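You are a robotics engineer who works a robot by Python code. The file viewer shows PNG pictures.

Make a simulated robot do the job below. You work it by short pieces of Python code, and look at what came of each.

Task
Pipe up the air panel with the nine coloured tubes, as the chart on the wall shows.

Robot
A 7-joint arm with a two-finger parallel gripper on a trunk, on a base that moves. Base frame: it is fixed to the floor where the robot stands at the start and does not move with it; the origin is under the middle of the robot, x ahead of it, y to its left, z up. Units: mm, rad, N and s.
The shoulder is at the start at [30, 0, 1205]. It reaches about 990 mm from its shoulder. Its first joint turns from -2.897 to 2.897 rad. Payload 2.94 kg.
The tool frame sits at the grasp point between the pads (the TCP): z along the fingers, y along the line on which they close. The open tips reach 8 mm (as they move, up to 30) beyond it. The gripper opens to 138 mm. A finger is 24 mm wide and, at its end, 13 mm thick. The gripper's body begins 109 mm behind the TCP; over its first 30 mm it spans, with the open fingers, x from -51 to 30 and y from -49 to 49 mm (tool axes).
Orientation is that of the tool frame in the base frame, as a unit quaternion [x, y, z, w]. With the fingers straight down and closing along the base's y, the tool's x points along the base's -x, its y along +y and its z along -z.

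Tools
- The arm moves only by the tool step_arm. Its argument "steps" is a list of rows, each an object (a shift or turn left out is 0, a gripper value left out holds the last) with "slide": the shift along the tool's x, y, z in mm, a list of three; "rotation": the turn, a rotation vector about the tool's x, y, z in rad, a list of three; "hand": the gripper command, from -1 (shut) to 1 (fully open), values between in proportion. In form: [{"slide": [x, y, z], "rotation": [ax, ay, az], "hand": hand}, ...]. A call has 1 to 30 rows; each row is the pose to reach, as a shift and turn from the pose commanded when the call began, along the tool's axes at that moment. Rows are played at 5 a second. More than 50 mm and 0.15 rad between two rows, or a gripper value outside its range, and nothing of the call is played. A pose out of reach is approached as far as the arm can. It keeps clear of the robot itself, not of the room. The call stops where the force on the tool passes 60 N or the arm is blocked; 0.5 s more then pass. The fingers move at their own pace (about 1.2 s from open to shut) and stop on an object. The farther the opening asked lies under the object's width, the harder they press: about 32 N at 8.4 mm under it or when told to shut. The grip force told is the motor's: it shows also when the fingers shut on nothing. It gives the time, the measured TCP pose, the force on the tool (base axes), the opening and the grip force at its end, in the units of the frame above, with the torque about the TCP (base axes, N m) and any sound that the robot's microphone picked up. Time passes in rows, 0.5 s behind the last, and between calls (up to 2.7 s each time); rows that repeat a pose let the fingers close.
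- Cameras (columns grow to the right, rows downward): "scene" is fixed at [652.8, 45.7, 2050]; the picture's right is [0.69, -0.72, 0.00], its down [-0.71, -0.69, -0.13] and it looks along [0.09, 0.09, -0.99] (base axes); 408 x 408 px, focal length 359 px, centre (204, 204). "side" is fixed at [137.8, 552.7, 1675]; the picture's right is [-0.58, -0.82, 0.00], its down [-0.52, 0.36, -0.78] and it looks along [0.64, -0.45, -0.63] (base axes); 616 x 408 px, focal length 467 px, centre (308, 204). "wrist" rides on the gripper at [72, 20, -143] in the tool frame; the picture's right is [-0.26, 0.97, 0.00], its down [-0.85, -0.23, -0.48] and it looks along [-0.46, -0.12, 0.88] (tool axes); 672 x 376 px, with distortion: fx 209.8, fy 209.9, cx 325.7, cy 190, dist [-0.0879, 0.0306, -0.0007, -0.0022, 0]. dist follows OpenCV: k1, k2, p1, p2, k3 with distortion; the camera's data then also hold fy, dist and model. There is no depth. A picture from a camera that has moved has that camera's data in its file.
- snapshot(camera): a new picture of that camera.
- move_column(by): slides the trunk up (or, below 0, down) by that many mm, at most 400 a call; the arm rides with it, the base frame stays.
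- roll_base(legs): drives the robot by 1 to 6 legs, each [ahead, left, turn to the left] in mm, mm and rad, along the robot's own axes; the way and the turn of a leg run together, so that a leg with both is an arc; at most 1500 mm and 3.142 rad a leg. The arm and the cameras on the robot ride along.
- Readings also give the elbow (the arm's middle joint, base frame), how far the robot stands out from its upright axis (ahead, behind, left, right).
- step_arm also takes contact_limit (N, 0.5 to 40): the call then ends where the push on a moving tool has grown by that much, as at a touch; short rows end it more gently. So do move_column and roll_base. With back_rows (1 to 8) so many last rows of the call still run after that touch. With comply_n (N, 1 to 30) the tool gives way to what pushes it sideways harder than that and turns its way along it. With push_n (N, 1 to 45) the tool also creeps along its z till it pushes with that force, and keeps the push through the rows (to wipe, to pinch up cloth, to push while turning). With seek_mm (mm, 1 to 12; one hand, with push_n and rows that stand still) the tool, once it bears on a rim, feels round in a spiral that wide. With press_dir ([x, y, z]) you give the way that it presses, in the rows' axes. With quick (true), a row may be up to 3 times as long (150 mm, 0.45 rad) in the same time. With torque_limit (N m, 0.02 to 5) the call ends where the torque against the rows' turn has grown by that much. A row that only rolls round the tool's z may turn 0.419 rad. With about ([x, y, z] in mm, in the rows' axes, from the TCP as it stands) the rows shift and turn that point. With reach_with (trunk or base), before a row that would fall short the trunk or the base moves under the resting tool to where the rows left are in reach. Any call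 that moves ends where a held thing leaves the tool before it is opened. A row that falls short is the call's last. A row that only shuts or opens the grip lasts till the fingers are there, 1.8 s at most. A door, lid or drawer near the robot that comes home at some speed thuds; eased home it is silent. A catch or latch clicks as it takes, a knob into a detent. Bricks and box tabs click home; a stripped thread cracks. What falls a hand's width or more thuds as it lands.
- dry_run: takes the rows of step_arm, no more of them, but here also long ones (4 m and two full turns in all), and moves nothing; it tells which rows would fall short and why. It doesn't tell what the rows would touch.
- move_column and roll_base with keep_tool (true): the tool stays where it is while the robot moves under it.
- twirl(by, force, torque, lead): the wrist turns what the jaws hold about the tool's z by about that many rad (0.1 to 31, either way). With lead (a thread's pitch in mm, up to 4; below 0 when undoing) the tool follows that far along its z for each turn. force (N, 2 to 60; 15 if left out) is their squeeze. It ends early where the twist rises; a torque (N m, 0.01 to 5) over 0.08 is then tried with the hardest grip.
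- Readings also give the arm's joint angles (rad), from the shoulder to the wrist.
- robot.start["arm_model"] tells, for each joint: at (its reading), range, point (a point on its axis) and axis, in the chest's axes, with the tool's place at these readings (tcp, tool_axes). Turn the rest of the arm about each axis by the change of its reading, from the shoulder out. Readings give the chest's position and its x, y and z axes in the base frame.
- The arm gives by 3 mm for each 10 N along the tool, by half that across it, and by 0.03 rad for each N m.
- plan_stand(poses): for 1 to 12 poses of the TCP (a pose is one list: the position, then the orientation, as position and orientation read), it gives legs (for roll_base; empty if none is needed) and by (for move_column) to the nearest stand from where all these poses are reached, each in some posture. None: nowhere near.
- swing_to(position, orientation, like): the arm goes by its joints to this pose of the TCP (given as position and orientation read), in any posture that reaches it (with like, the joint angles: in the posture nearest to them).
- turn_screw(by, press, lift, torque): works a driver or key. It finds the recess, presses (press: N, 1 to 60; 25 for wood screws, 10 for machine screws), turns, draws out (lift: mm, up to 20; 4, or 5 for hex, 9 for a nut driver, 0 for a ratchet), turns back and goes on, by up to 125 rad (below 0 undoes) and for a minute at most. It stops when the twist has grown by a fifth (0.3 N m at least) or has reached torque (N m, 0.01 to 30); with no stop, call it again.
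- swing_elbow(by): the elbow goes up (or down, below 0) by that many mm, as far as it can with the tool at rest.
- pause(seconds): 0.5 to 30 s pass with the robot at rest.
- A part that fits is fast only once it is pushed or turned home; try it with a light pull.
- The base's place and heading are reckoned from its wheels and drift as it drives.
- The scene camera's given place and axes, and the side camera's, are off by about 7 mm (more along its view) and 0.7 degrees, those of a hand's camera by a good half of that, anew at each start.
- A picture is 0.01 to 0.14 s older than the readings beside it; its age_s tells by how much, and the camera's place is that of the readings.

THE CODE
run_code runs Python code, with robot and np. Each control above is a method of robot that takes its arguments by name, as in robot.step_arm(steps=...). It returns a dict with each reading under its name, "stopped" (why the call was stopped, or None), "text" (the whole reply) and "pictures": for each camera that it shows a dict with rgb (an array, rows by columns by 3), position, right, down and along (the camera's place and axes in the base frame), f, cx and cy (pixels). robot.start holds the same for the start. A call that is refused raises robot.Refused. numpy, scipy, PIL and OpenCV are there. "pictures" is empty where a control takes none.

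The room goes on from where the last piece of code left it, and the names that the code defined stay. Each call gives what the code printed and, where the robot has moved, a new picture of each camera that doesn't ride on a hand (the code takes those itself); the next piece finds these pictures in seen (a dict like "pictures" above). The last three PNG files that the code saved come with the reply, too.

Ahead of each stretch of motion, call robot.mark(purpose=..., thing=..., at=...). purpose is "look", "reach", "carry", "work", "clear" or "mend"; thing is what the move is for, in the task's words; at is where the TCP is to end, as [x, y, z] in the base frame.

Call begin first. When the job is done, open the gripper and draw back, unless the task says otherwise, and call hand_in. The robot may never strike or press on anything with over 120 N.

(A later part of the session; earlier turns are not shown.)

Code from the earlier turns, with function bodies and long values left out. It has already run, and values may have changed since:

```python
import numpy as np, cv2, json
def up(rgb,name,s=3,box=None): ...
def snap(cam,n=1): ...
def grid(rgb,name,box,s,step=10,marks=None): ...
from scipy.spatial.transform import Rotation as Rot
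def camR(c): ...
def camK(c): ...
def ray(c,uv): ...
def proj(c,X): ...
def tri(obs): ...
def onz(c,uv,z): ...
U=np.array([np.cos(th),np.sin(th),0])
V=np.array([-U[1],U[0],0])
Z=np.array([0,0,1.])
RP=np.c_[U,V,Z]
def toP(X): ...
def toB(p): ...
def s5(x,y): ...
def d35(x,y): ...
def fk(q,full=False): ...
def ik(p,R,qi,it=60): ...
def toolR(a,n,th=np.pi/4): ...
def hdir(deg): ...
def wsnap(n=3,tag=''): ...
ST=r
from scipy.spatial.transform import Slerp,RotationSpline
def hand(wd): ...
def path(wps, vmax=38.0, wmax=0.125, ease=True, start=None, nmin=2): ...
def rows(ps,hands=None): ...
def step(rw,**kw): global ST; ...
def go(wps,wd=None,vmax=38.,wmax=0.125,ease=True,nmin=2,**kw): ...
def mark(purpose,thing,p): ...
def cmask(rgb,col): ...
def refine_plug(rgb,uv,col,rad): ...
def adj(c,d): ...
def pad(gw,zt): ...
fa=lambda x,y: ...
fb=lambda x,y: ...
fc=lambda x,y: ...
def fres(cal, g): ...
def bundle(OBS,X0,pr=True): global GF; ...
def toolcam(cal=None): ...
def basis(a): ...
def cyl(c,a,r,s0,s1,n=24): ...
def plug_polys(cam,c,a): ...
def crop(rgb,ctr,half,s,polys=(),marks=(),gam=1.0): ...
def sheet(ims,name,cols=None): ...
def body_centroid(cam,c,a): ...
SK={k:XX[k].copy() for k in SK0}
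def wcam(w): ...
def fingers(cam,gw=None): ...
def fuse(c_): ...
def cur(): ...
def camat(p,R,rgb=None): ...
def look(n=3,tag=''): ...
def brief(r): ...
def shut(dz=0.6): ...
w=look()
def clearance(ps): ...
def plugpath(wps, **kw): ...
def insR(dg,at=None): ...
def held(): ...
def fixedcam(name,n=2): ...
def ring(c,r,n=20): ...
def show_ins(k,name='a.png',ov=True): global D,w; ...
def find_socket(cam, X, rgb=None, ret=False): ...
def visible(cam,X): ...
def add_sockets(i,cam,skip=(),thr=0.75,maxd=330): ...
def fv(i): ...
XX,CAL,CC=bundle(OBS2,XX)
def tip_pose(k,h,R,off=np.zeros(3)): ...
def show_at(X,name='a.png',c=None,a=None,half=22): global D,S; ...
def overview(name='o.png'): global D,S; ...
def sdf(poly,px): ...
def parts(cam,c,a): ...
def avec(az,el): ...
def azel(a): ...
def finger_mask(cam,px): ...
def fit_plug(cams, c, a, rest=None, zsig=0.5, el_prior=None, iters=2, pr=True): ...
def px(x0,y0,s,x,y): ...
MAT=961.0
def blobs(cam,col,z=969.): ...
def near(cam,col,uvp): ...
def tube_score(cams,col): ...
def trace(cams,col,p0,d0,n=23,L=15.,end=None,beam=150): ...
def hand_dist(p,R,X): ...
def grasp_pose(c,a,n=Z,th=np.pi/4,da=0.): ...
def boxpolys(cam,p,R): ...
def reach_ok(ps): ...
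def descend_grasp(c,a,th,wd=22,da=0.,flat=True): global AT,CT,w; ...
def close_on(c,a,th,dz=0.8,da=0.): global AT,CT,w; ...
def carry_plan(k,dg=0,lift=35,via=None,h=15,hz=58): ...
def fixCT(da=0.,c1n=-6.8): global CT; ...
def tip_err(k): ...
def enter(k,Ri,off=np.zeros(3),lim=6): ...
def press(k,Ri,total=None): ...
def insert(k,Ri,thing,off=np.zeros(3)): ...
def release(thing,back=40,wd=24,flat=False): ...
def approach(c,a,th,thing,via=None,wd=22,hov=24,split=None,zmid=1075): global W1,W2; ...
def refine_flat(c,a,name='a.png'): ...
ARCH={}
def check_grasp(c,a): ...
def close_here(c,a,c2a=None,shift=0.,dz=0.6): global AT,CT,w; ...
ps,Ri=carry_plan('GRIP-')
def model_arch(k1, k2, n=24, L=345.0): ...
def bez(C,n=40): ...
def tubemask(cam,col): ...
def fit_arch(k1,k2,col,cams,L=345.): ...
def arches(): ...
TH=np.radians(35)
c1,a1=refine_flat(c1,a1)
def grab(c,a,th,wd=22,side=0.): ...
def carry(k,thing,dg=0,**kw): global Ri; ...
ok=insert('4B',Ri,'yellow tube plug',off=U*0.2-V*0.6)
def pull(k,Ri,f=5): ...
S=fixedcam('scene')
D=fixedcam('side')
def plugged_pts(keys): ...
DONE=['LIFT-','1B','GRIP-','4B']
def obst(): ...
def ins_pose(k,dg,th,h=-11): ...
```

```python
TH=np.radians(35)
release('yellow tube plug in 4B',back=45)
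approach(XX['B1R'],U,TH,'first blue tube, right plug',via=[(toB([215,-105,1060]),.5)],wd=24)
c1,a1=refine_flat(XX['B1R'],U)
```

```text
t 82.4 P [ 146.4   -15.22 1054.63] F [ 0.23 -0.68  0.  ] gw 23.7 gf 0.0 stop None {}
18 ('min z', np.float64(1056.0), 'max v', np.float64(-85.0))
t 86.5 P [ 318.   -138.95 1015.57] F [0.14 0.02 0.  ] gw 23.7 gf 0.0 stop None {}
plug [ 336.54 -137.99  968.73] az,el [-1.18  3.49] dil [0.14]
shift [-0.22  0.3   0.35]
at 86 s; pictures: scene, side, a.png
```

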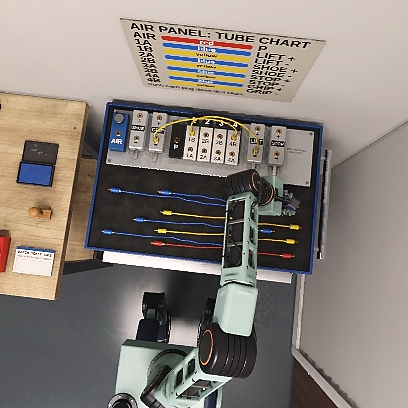

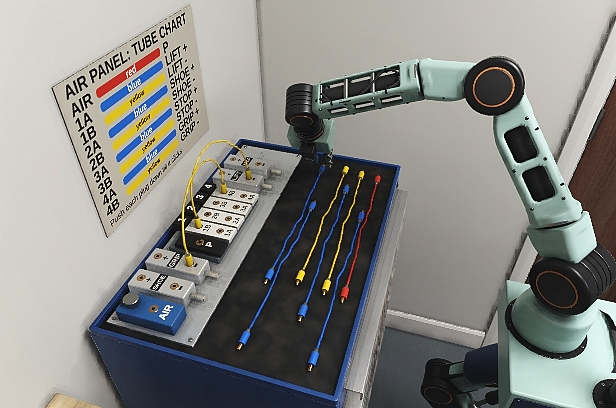

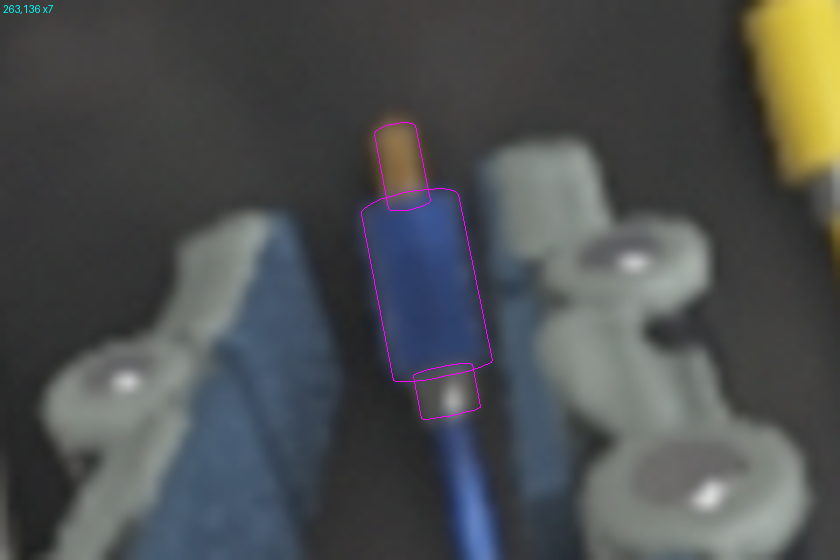

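```python
def descend_grasp(c,a,th,wd=22,da=0.):
    global w
    pg,Rg=grasp_pose(c,a,th=th,da=da);p,R=cur();h0=p[2]-pg[2]
    sl=Slerp([0,1],Rot.from_matrix([R,Rg]));hs=[h for h in(26,21,16,11,7,4,1.5,-0.5,-2.5,-4.5,-6.5) if h<h0-2]
    ps=[]
    for h in hs:
        f=float(np.clip((h0-h)/max(h0-16,4),0,1));q=p+(pg-p)*f;q[2]=pg[2]+h;ps.append((q,sl(f).as_matrix()))
    assert reach_ok(ps)
    ps+=[(pg-Z*5.7,Rg)]
    r=step(rows(ps,[hand(wd)]*len(ps)),contact_limit=2.5,back_rows=1)
    p,R=cur();print('grasp error',(p-pg)@RP)
    w=look(2);w['gw']=ST['grip_width']
    return pg,Rg
def brief(r):
    p=cur()[0];print('t',r['time'],'P',toP(p),'F',np.array(r['contact_force'])@RP,'gw',r['grip_width'],'q6',r['joint angles'][5],'stop',(r['stopped'] or '')[:60],{k:v for k,v in r.items() if k not in robot.start and k not in('taken','fused') and not k.startswith('joints allow') and not k.startswith('stopped in')})
grab(c1,a1,TH,wd=24)
carry('LIFT+','blue tube plug',dg=36,via=[(toB([315,-60,1045]),0.62),(SK['LIFT+']+hdir(36)*70+Z*54,0.93)],hz=50)
```

```text
t 89.1 P [ 320.58 -138.13  990.61] F [-0.64 -0.01 -0.3 ] gw 23.7 q6 1.253 stop  {'a touch in row 9; it went on from row 10': ''}
grasp error [ 0.99 -0.49 -2.75]
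plug [ 337.38 -138.17  968.21] az,el [-1.83  7.84] dil [-0.2]
corner z 960.0 lateral -0.3 C2.a 9.6 yaw 0.7
t 90.1 P [ 320.49 -138.12  992.3 ] F [ 0.79 -0.61  0.4 ] gw 12.7 q6 1.257 stop  {}
CT [ 0.22  0.   29.23] C2.a 9.534313523405265
CT [ 0.13  0.   29.16] C2.a 9.647398990949943
17 ('min z', np.float64(1046.0), 'max v', np.float64(36.0))
arch clearance [114. 129. 142. 152. 154. 149. 143. 137. 131. 122. 107.  87.  63.  38.  13.  13.   9.]
t 94.0 P [ 228.43   66.02 1052.22] F [-0.34 -0.12  0.8 ] gw 12.7 q6 0.908 stop  {}
tip-socket [ 1.01  0.69 16.16] axis [ 0. -0. -1.]
at 94 s; pictures: scene, side, g.png, a.png
```

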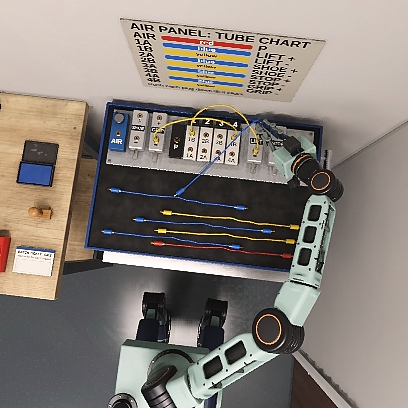

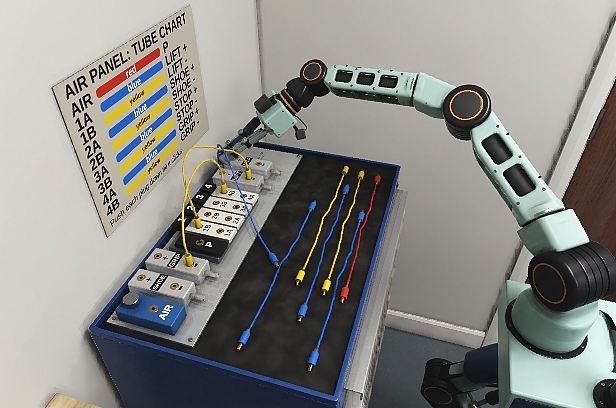

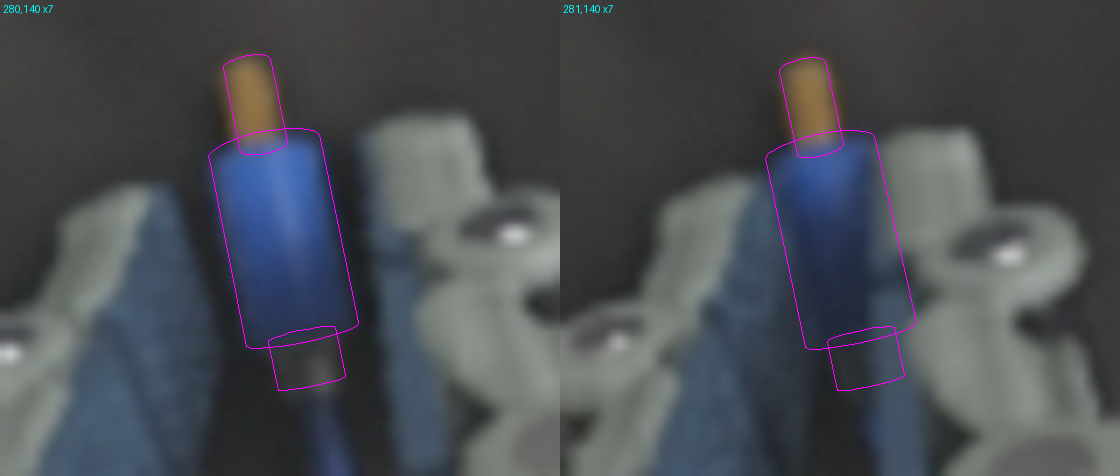

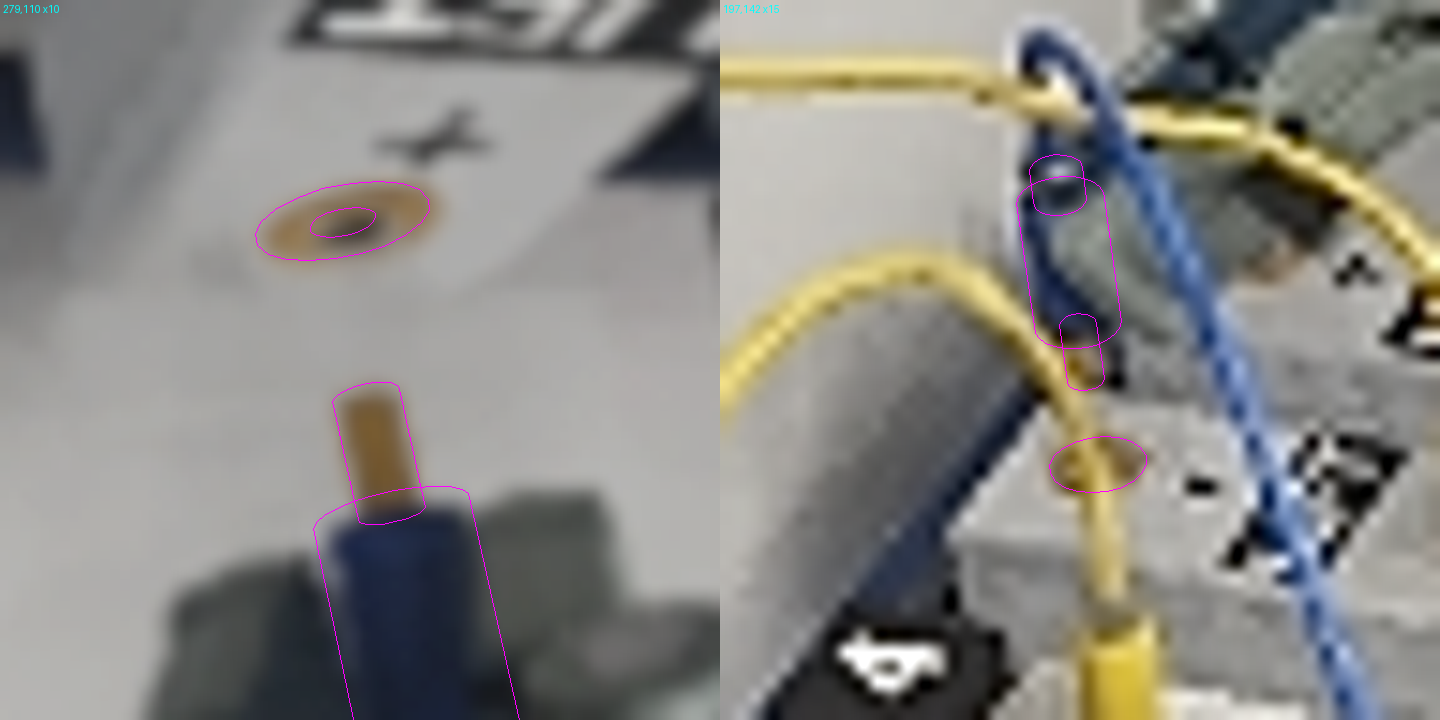

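```python
ok=insert('LIFT+',Ri,'blue tube plug',off=Ri[:,1]*0.6);print(ok)
overview()
```

```text
t 96.7 P [ 227.44   64.84 1031.44] F [-0.54 -2.36  0.9 ] gw 12.7 q6 0.869 stop stopped in row 10: the force on the tool changed by as much  {}
tip [ 0.02 -0.62 -4.69]
t 98.6 P [ 227.26   63.78 1023.52] F [-0.22  2.18 19.6 ] gw 12.7 q6 0.82 stop  {'heard': 'snap'}
tip [ -0.67  -0.4  -11.79] heard snap
t 99.8 P [ 228.07   63.86 1024.86] F [-0.06 -0.08 -4.7 ] gw 12.7 q6 0.86 stop  {}
tip [  0.67  -1.72 -11.33]
True
at 100 s; pictures: scene, side, o.png
```

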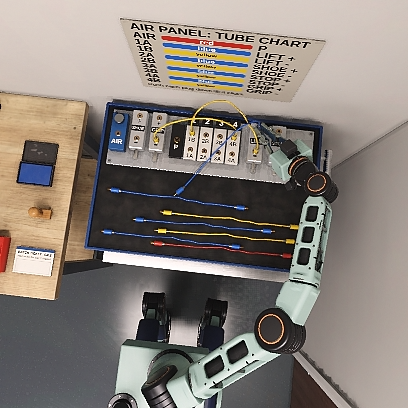

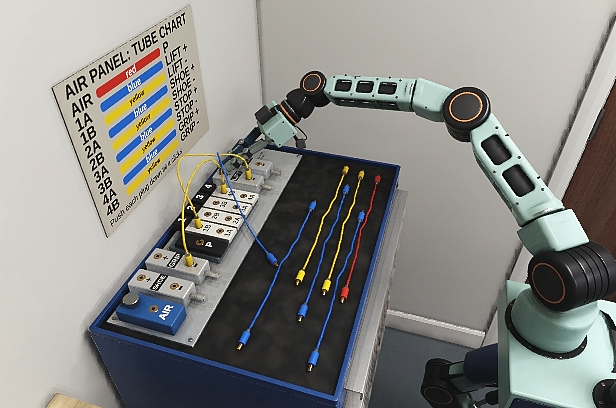

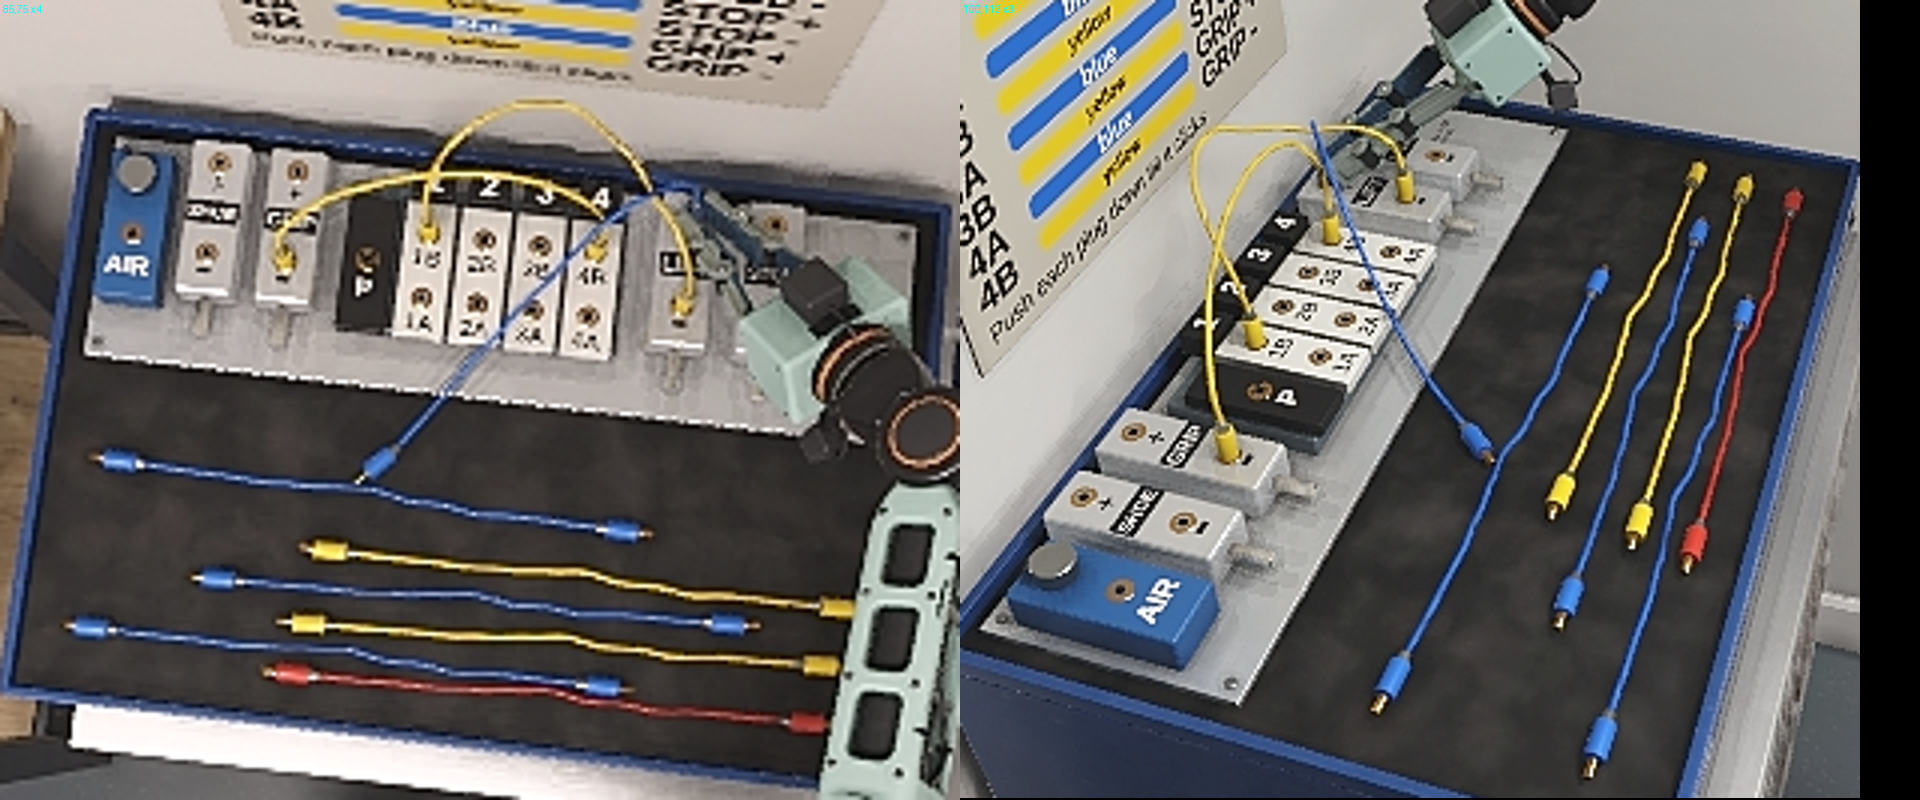

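```python
def free_plug(col,guess,src,cams=None):
    X,d,uv=near(S,col,guess);d=d if d@(X-SK[src])>0 else -d
    c,a=fit_plug(cams or [S,D],X,d,rest=MAT,zsig=.3,el_prior=(0,.05));return c,a
c1,a1=free_plug('B',[-3,-125],'LIFT+');a1=avec(azel(a1)[0],0)
ARCH['Y1']=fit_arch('1B','LIFT-','Y',[S,D])
TH=np.radians(33)
pg,Rg=grasp_pose(c1,a1,th=TH);print(hand_dist(pg,Rg,obst()).round())
p,R=cur();sl=Slerp([0,1],Rot.from_matrix([R,Rg]))
via=[(toB([250,-40,1075]),.15),(toB([120,-130,1075]),.55)]
ps,s=path([(p-R[:,2]*55,R)]+[(v,sl(f).as_matrix()) for v,f in via]+[(pg+Z*24,Rg)]);print(np.array([hand_dist(*x,obst()).min() for x in ps]).round())
assert reach_ok(ps+[(pg,Rg)])
release('blue tube plug in LIFT +',back=55,wd=22)
approach(c1,a1,TH,'first blue tube, free plug',via=via,wd=23)
c1,a1=refine_flat(c1,a1)
```

```text
plug [  -2.38 -123.42  967.91] az,el [-132.47    0.93] dil [-0.11 -0.27]
1B LIFT- cost 6.5 top [  71.  109. 1111.]
[ 43.  56. 109.  89. 125.  35. 112. 137.]
[ 12.  15.  35.  56.  69.  79.  89. 101. 118. 134. 146. 156. 146. 130. 114.  99.  80.  53.  44.]
t 101.1 P [ 251.98   26.38 1057.08] F [-0.61  0.85 -0.1 ] gw 21.3 q6 0.892 stop  {}
17 ('min z', np.float64(1064.0), 'max v', np.float64(75.0))
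t 105.0 P [  11.89 -112.14 1017.39] F [-0.66  0.13  0.4 ] gw 22.8 q6 2.011 stop  {}
plug [  -1.93 -124.02  968.1 ] az,el [-132.96    0.46] dil [-0.28]
shift [ 0.45 -0.6   0.19]
at 105 s; pictures: scene, side, a.png
```

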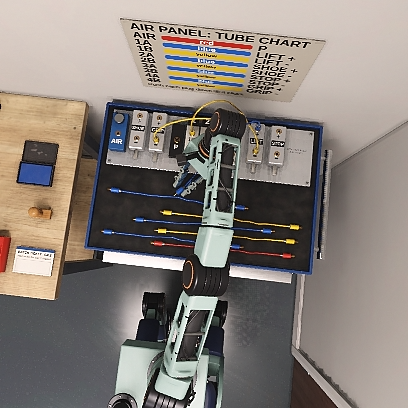

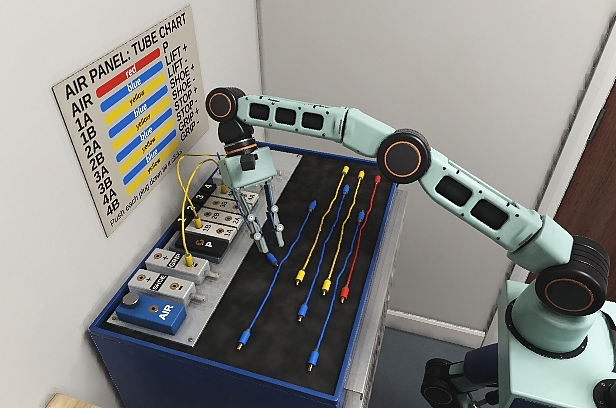

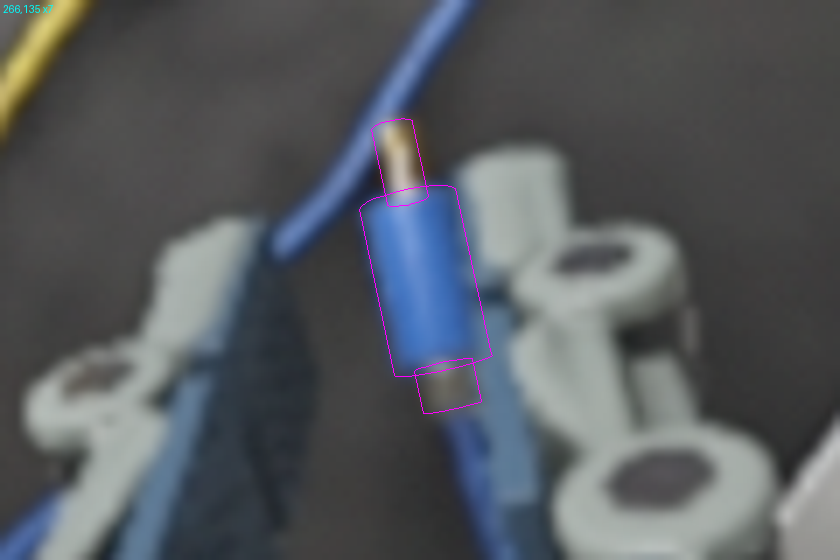

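```python
grab(c1,a1,TH,wd=22)
carry('1A','blue tube plug',via=[(toB([5,-75,1050]),0.65)],hz=50)
```

```text
t 107.7 P [   7.24 -110.55  990.6 ] F [-0.58  0.07  0.7 ] gw 22.1 q6 1.946 stop stopped in row 11: the force on the tool changed by as much  {}
grasp error [-1.98  1.5  -2.36]
plug [  -2.1  -124.4   968.05] az,el [-132.77    7.52] dil [-0.52]
corner z 959.8 lateral -2.6 C2.a 9.5 yaw -0.3
t 108.7 P [   7.07 -110.18  990.88] F [-0.24 -0.32 -0.2 ] gw 13.4 q6 1.948 stop  {}
CT [ 0.63  0.   29.21] C2.a 9.36860670098205
CT [ 0.5   0.   29.12] C2.a 9.520142569272005
16 ('min z', np.float64(1042.0), 'max v', np.float64(67.0))
arch clearance [ 46.  73.  87. 102. 114. 117. 116. 112. 107. 103.  98.  91.  83.  74.  65.  63.]
t 112.8 P [  16.35  -25.36 1050.9 ] F [ 0.72 -0.05 -0.6 ] gw 13.1 q6 -0.148 stop  {}
tip-socket [-0.88 -1.82 15.02] axis [ 0. -0. -1.]
at 113 s; pictures: scene, side, g.png, a.png
```

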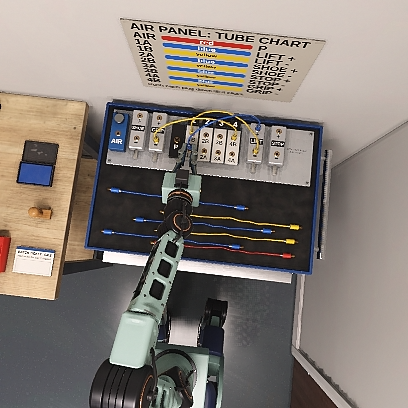

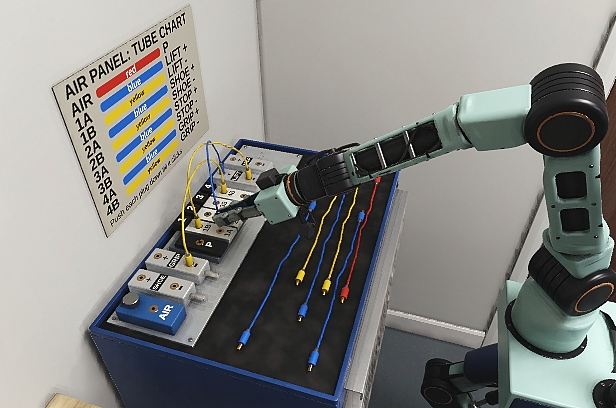

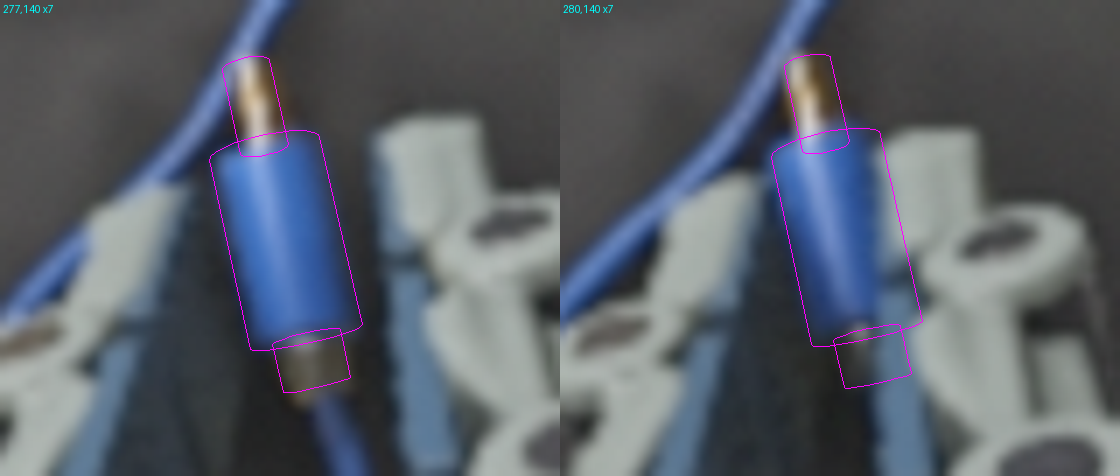

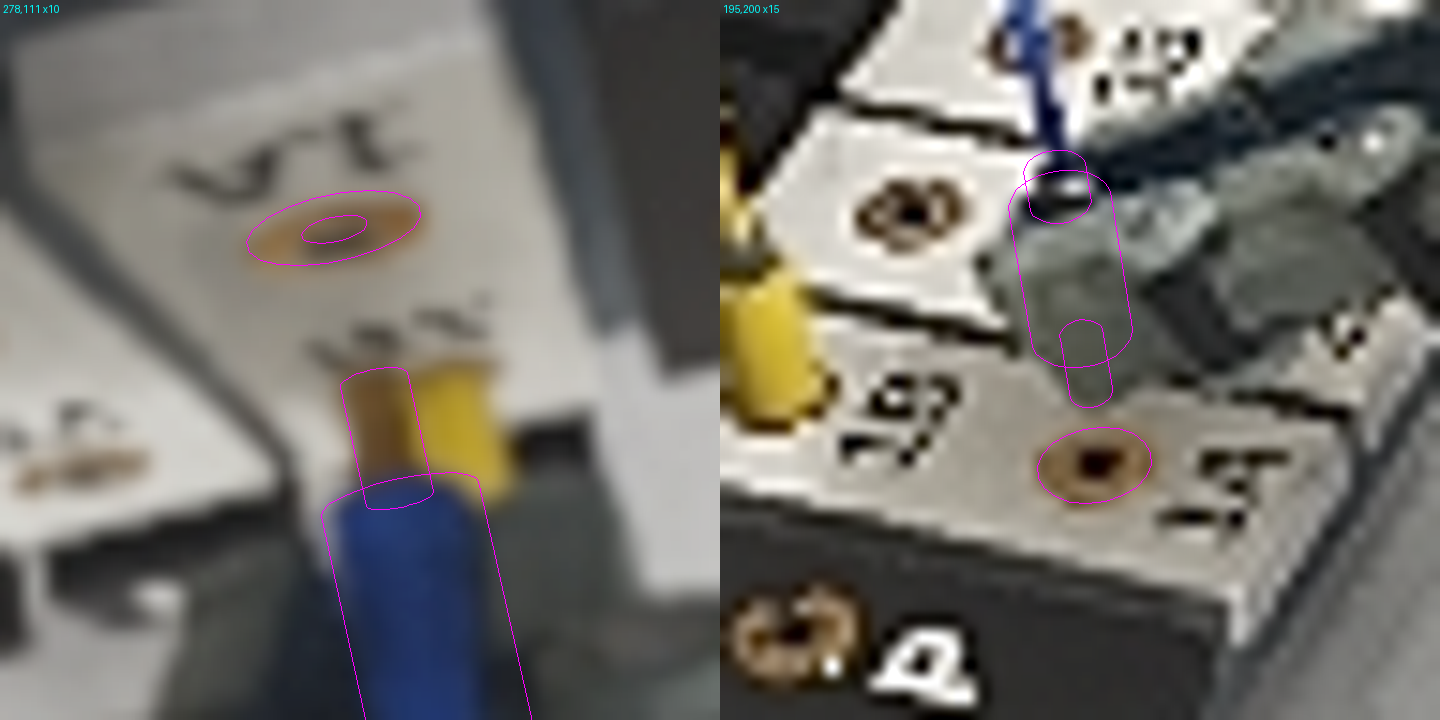

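```python
ok=insert('1A',Ri,'blue tube plug',off=Ri[:,1]*0.5);print(ok)
assert ok
DONE+=['LIFT+','1A']
release('blue tube plug in 1A',back=40)
TH=np.radians(35)
approach(XX['B2L'],-U,TH,'second blue tube, left plug',wd=24,zmid=1060)
c1,a1=refine_flat(XX['B2L'],-U)
overview()
ARCH['Y1']=fit_arch('1B','LIFT-','Y',[S,D]);ARCH['Y4']=fit_arch('GRIP-','4B','Y',[S,D]);ARCH['B1']=fit_arch('1A','LIFT+','B',[S,D])
```

```text
t 114.9 P [  17.49  -22.66 1037.99] F [-0.49 -0.64  3.7 ] gw 13.1 q6 -0.213 stop stopped in row 8: the force on the tool changed by as much a {}
tip [0.22 1.26 2.34]
NOT IN
False
Traceback (most recent call last):
  File "code51", line 3, in <module>
    assert ok
           ^^
AssertionError
at 115 s; pictures: scene, side
```

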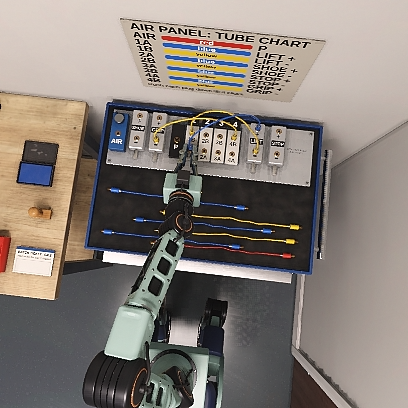

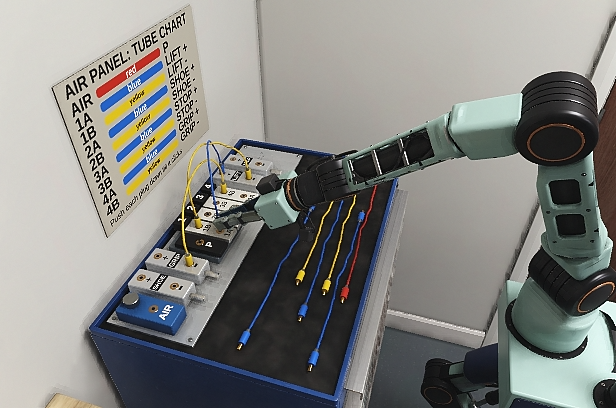

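```python
show_ins('1A');show_ins('1A','b.png',ov=False)
print(ST['wrist_torque'])
```

```text
tip-socket [0.22 1.26 2.34] axis [ 0.    0.01 -1.  ]
tip-socket [0.22 1.26 2.34] axis [ 0.    0.01 -1.  ]
[-0.02, -0.01, -0.01]
at 115 s; pictures: a.png, b.png
```

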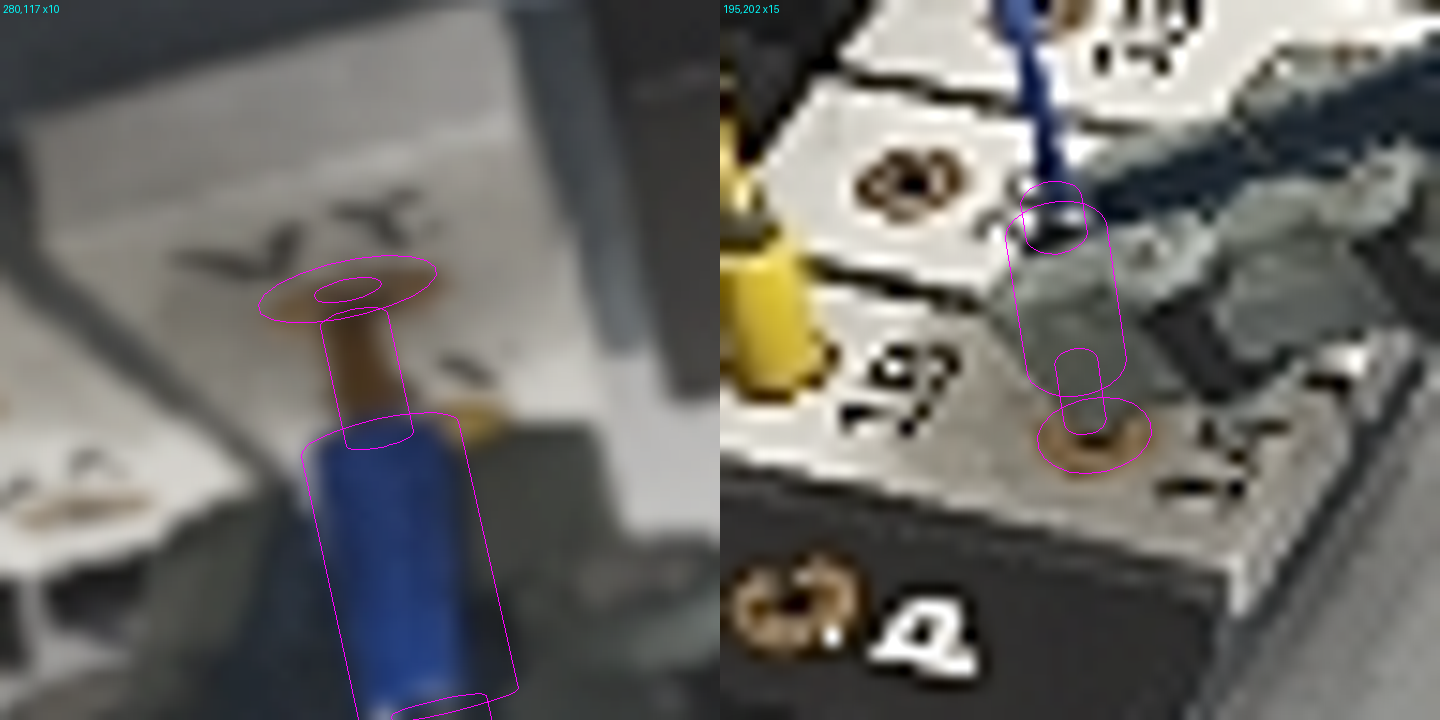

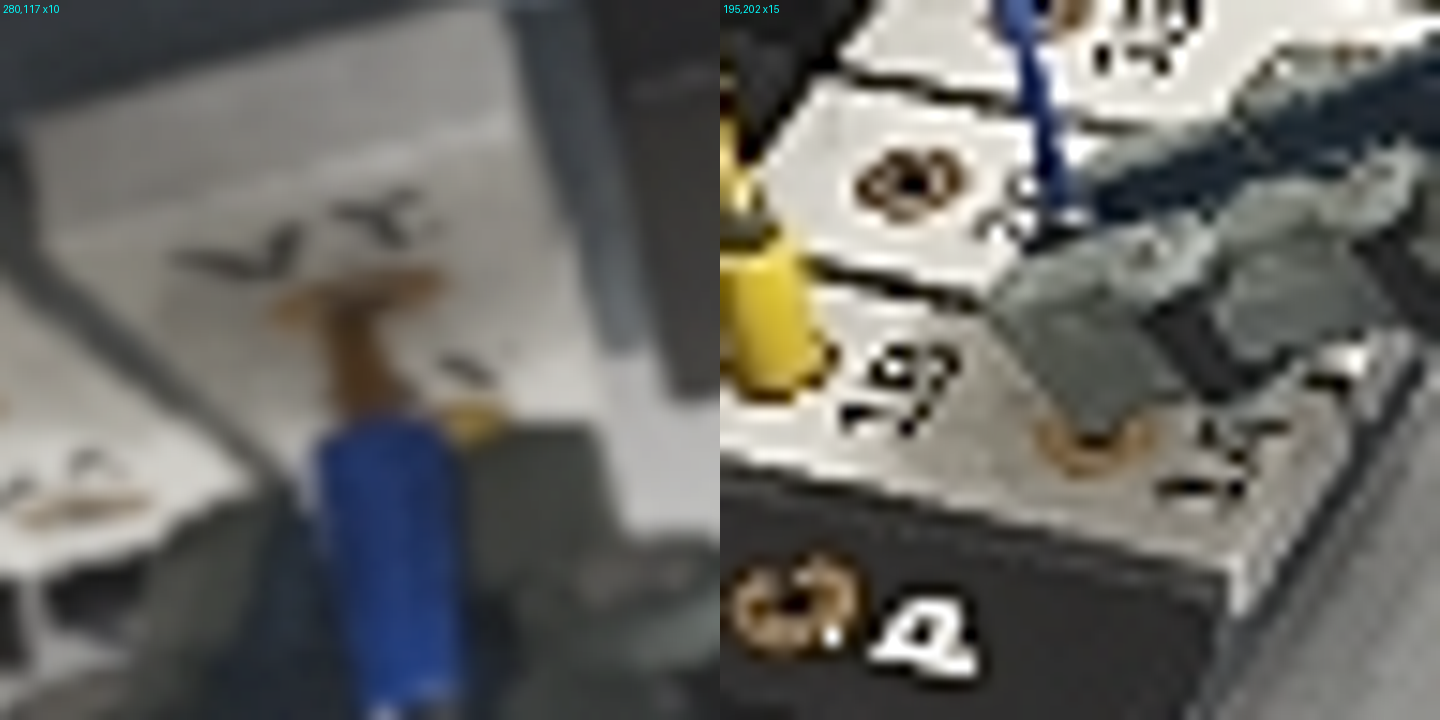

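```python
p,R=cur();dl=-U*1.1-V*2.4
mark('mend','blue tube plug into 1A',p+dl-Z*13)
step(rows([(p+dl*.5+Z*1.5,R),(p+dl+Z*1.0,R),(p+dl-Z*1,R),(p+dl-Z*3,R),(p+dl-Z*5,R),(p+dl-Z*7,R)]),contact_limit=6)
show_ins('1A',ov=False)
```

```text
t 116.4 P [  16.38  -24.49 1033.14] F [ 0.24 -1.82  5.9 ] gw 13.1 q6 -0.237 stop  {}
tip-socket [-0.92 -0.33 -2.35] axis [ 0.    0.01 -1.  ]
at 116 s; pictures: scene, side, a.png
```

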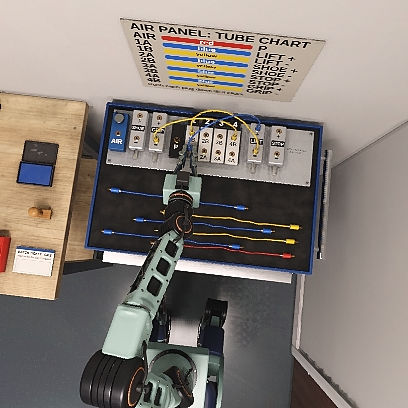

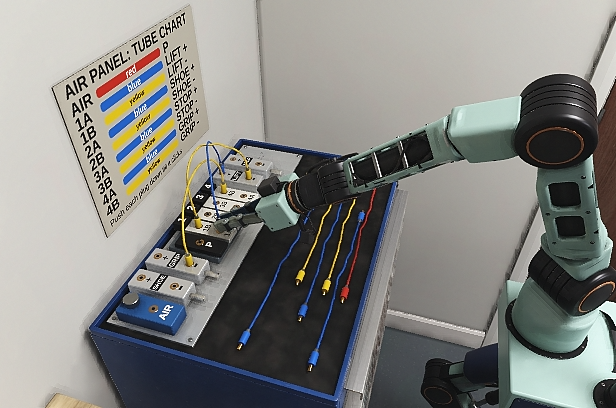

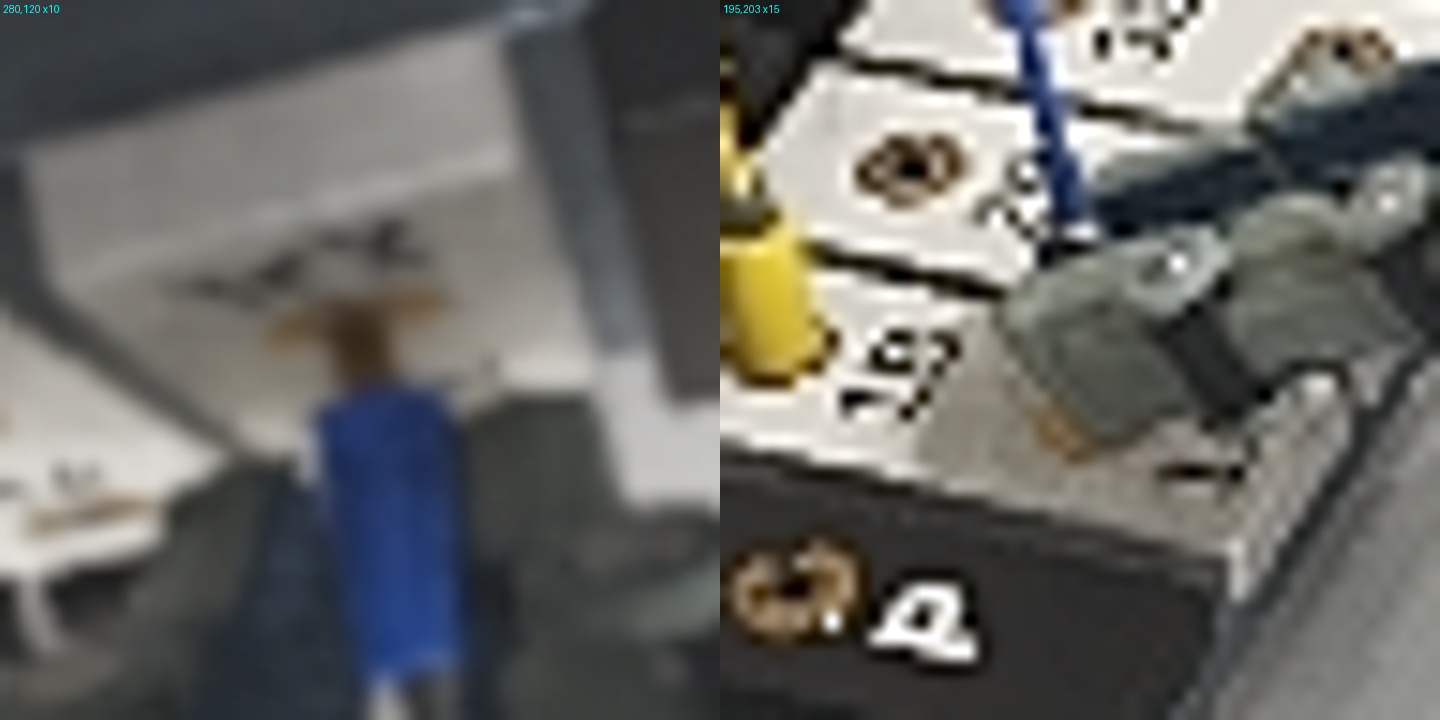

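```python
mark('work','blue tube plug into 1A',tip_pose('1A',-11,Ri)[0])
hd=press('1A',Ri)
if hd: print(pull('1A',Ri))
show_ins('1A',ov=False)
```

```text
t 118.2 P [  17.05  -25.28 1024.41] F [ 0.68  1.87 22.7 ] gw 13.1 q6 -0.318 stop  {'heard': 'snap'}
tip [ -0.36  -0.02 -10.37] heard snap
t 119.3 P [  16.19  -25.21 1026.15] F [ -0.11   1.34 -10.  ] gw 13.1 q6 -0.215 stop  {}
tip [-0.86 -1.8  -9.8 ]
(-10.0, np.float64(-9.804970477088204))
tip-socket [-0.86 -1.8  -9.8 ] axis [ 0.01 -0.01 -1.  ]
at 119 s; pictures: scene, side, a.png
```

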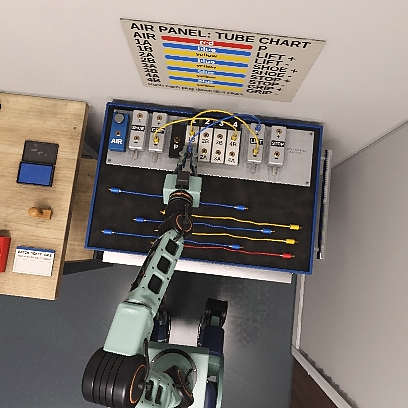

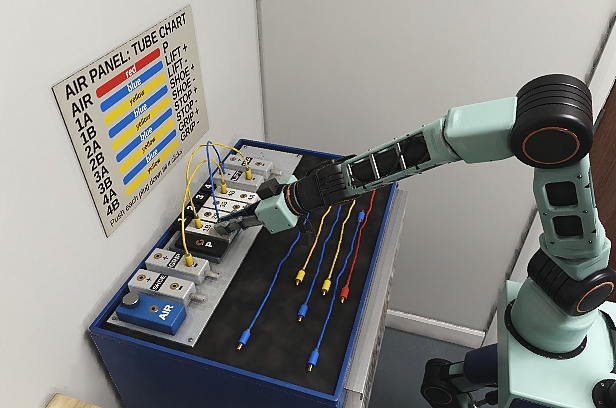

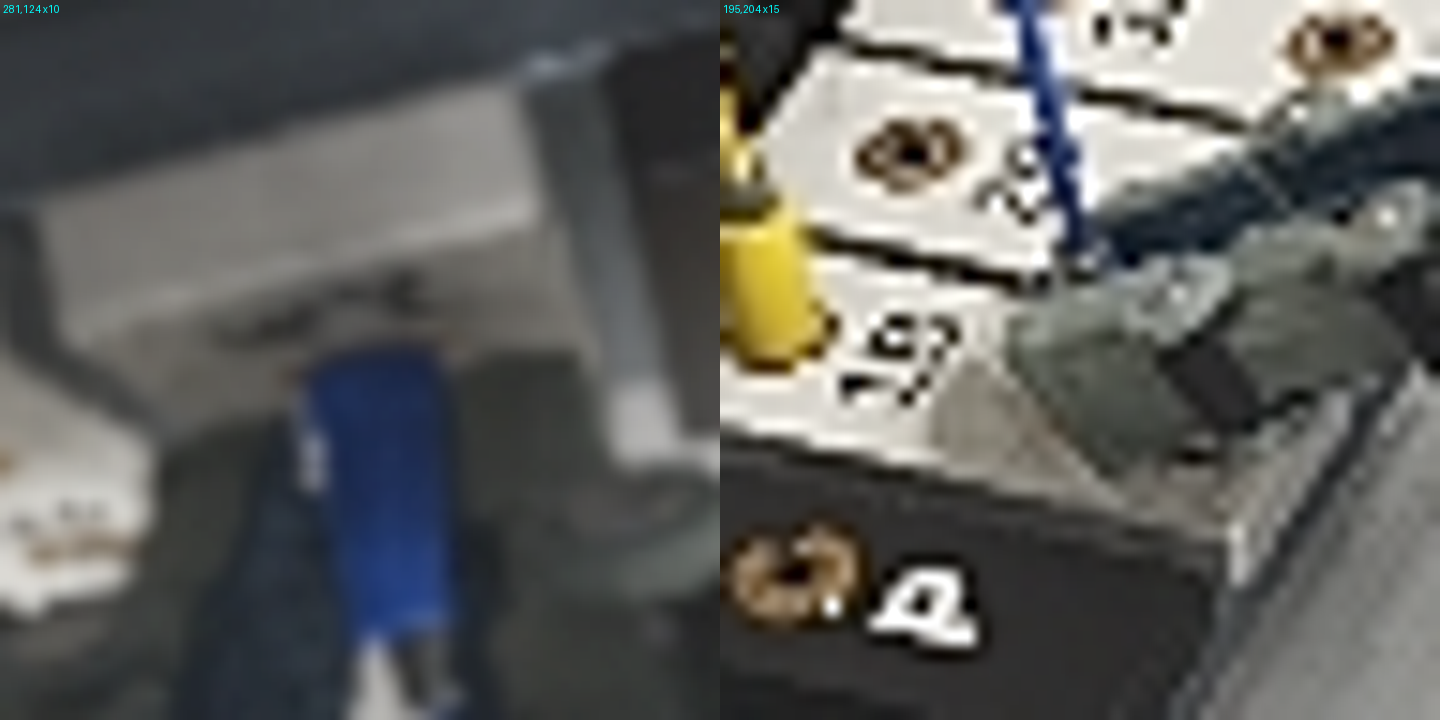

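```python
def pull(k,Ri,f=5):
    for it in range(2):
        p,R=cur();F=ST['contact_force'][2];total=(F+f)*0.75;hd=-Ri[:,2]*[1,1,0];hd/=np.linalg.norm(hd)
        r=step(rows([(p+Z*h-hd*h*0.08,R) for h in total*np.array([.3,.6,.85,1] if it==0 and F>5 else [.6,1])]));print('tip',tip_err(k))
        if ST['contact_force'][2]<-2.5 or tip_err(k)[2]>-7: break
    return ST['contact_force'][2],tip_err(k)[2]
def insert(k,Ri,thing,lat=0.,back=0.8):
    hd=-Ri[:,2]*[1,1,0];hd/=np.linalg.norm(hd);off=Ri[:,1]*lat+hd*back
    mark('work',f'{thing} into {k}',tip_pose(k,-11,Ri)[0])
    e=enter(k,Ri,off)
    if e[2]>-2.0: print('NOT IN');return False
    hd=press(k,Ri)
    if not hd: print('NO SNAP');return False
    F,h=pull(k,Ri)
    ok=F<-2.5 and h<-7.5
    if ok: DONE.append(k)
    return ok
DONE+=['LIFT+','1A']
release('blue tube plug in 1A',back=40)
TH=np.radians(37)
approach(XX['B2L'],-U,TH,'second blue tube, left plug',wd=24,zmid=1060)
c1,a1=refine_flat(XX['B2L'],-U)
overview()
ARCH['Y1']=fit_arch('1B','LIFT-','Y',[S,D]);ARCH['Y4']=fit_arch('GRIP-','4B','Y',[S,D]);ARCH['B1']=fit_arch('1A','LIFT+','B',[S,D])
```

```text
t 120.6 P [  18.02  -58.56 1047.63] F [0.9  0.19 0.2 ] gw 23.4 q6 -0.19 stop  {}
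19 ('min z', np.float64(1046.0), 'max v', np.float64(-76.0))
t 124.9 P [-181.3  -141.91 1018.13] F [ 0.24 -0.18 -0.1 ] gw 23.4 q6 1.087 stop  {}
plug [-197.29 -141.78  968.06] az,el [-182.47    0.31] dil [-0.01]
shift [ 0.23 -0.25 -0.28]
1B LIFT- cost 4.4 top [  92.   74. 1135.]
GRIP- 4B cost 7.0 top [  53.   54. 1119.]
1A LIFT+ cost 74.4 top [ 105.   55. 1134.]
at 125 s; pictures: scene, side, a.png, o.png
```

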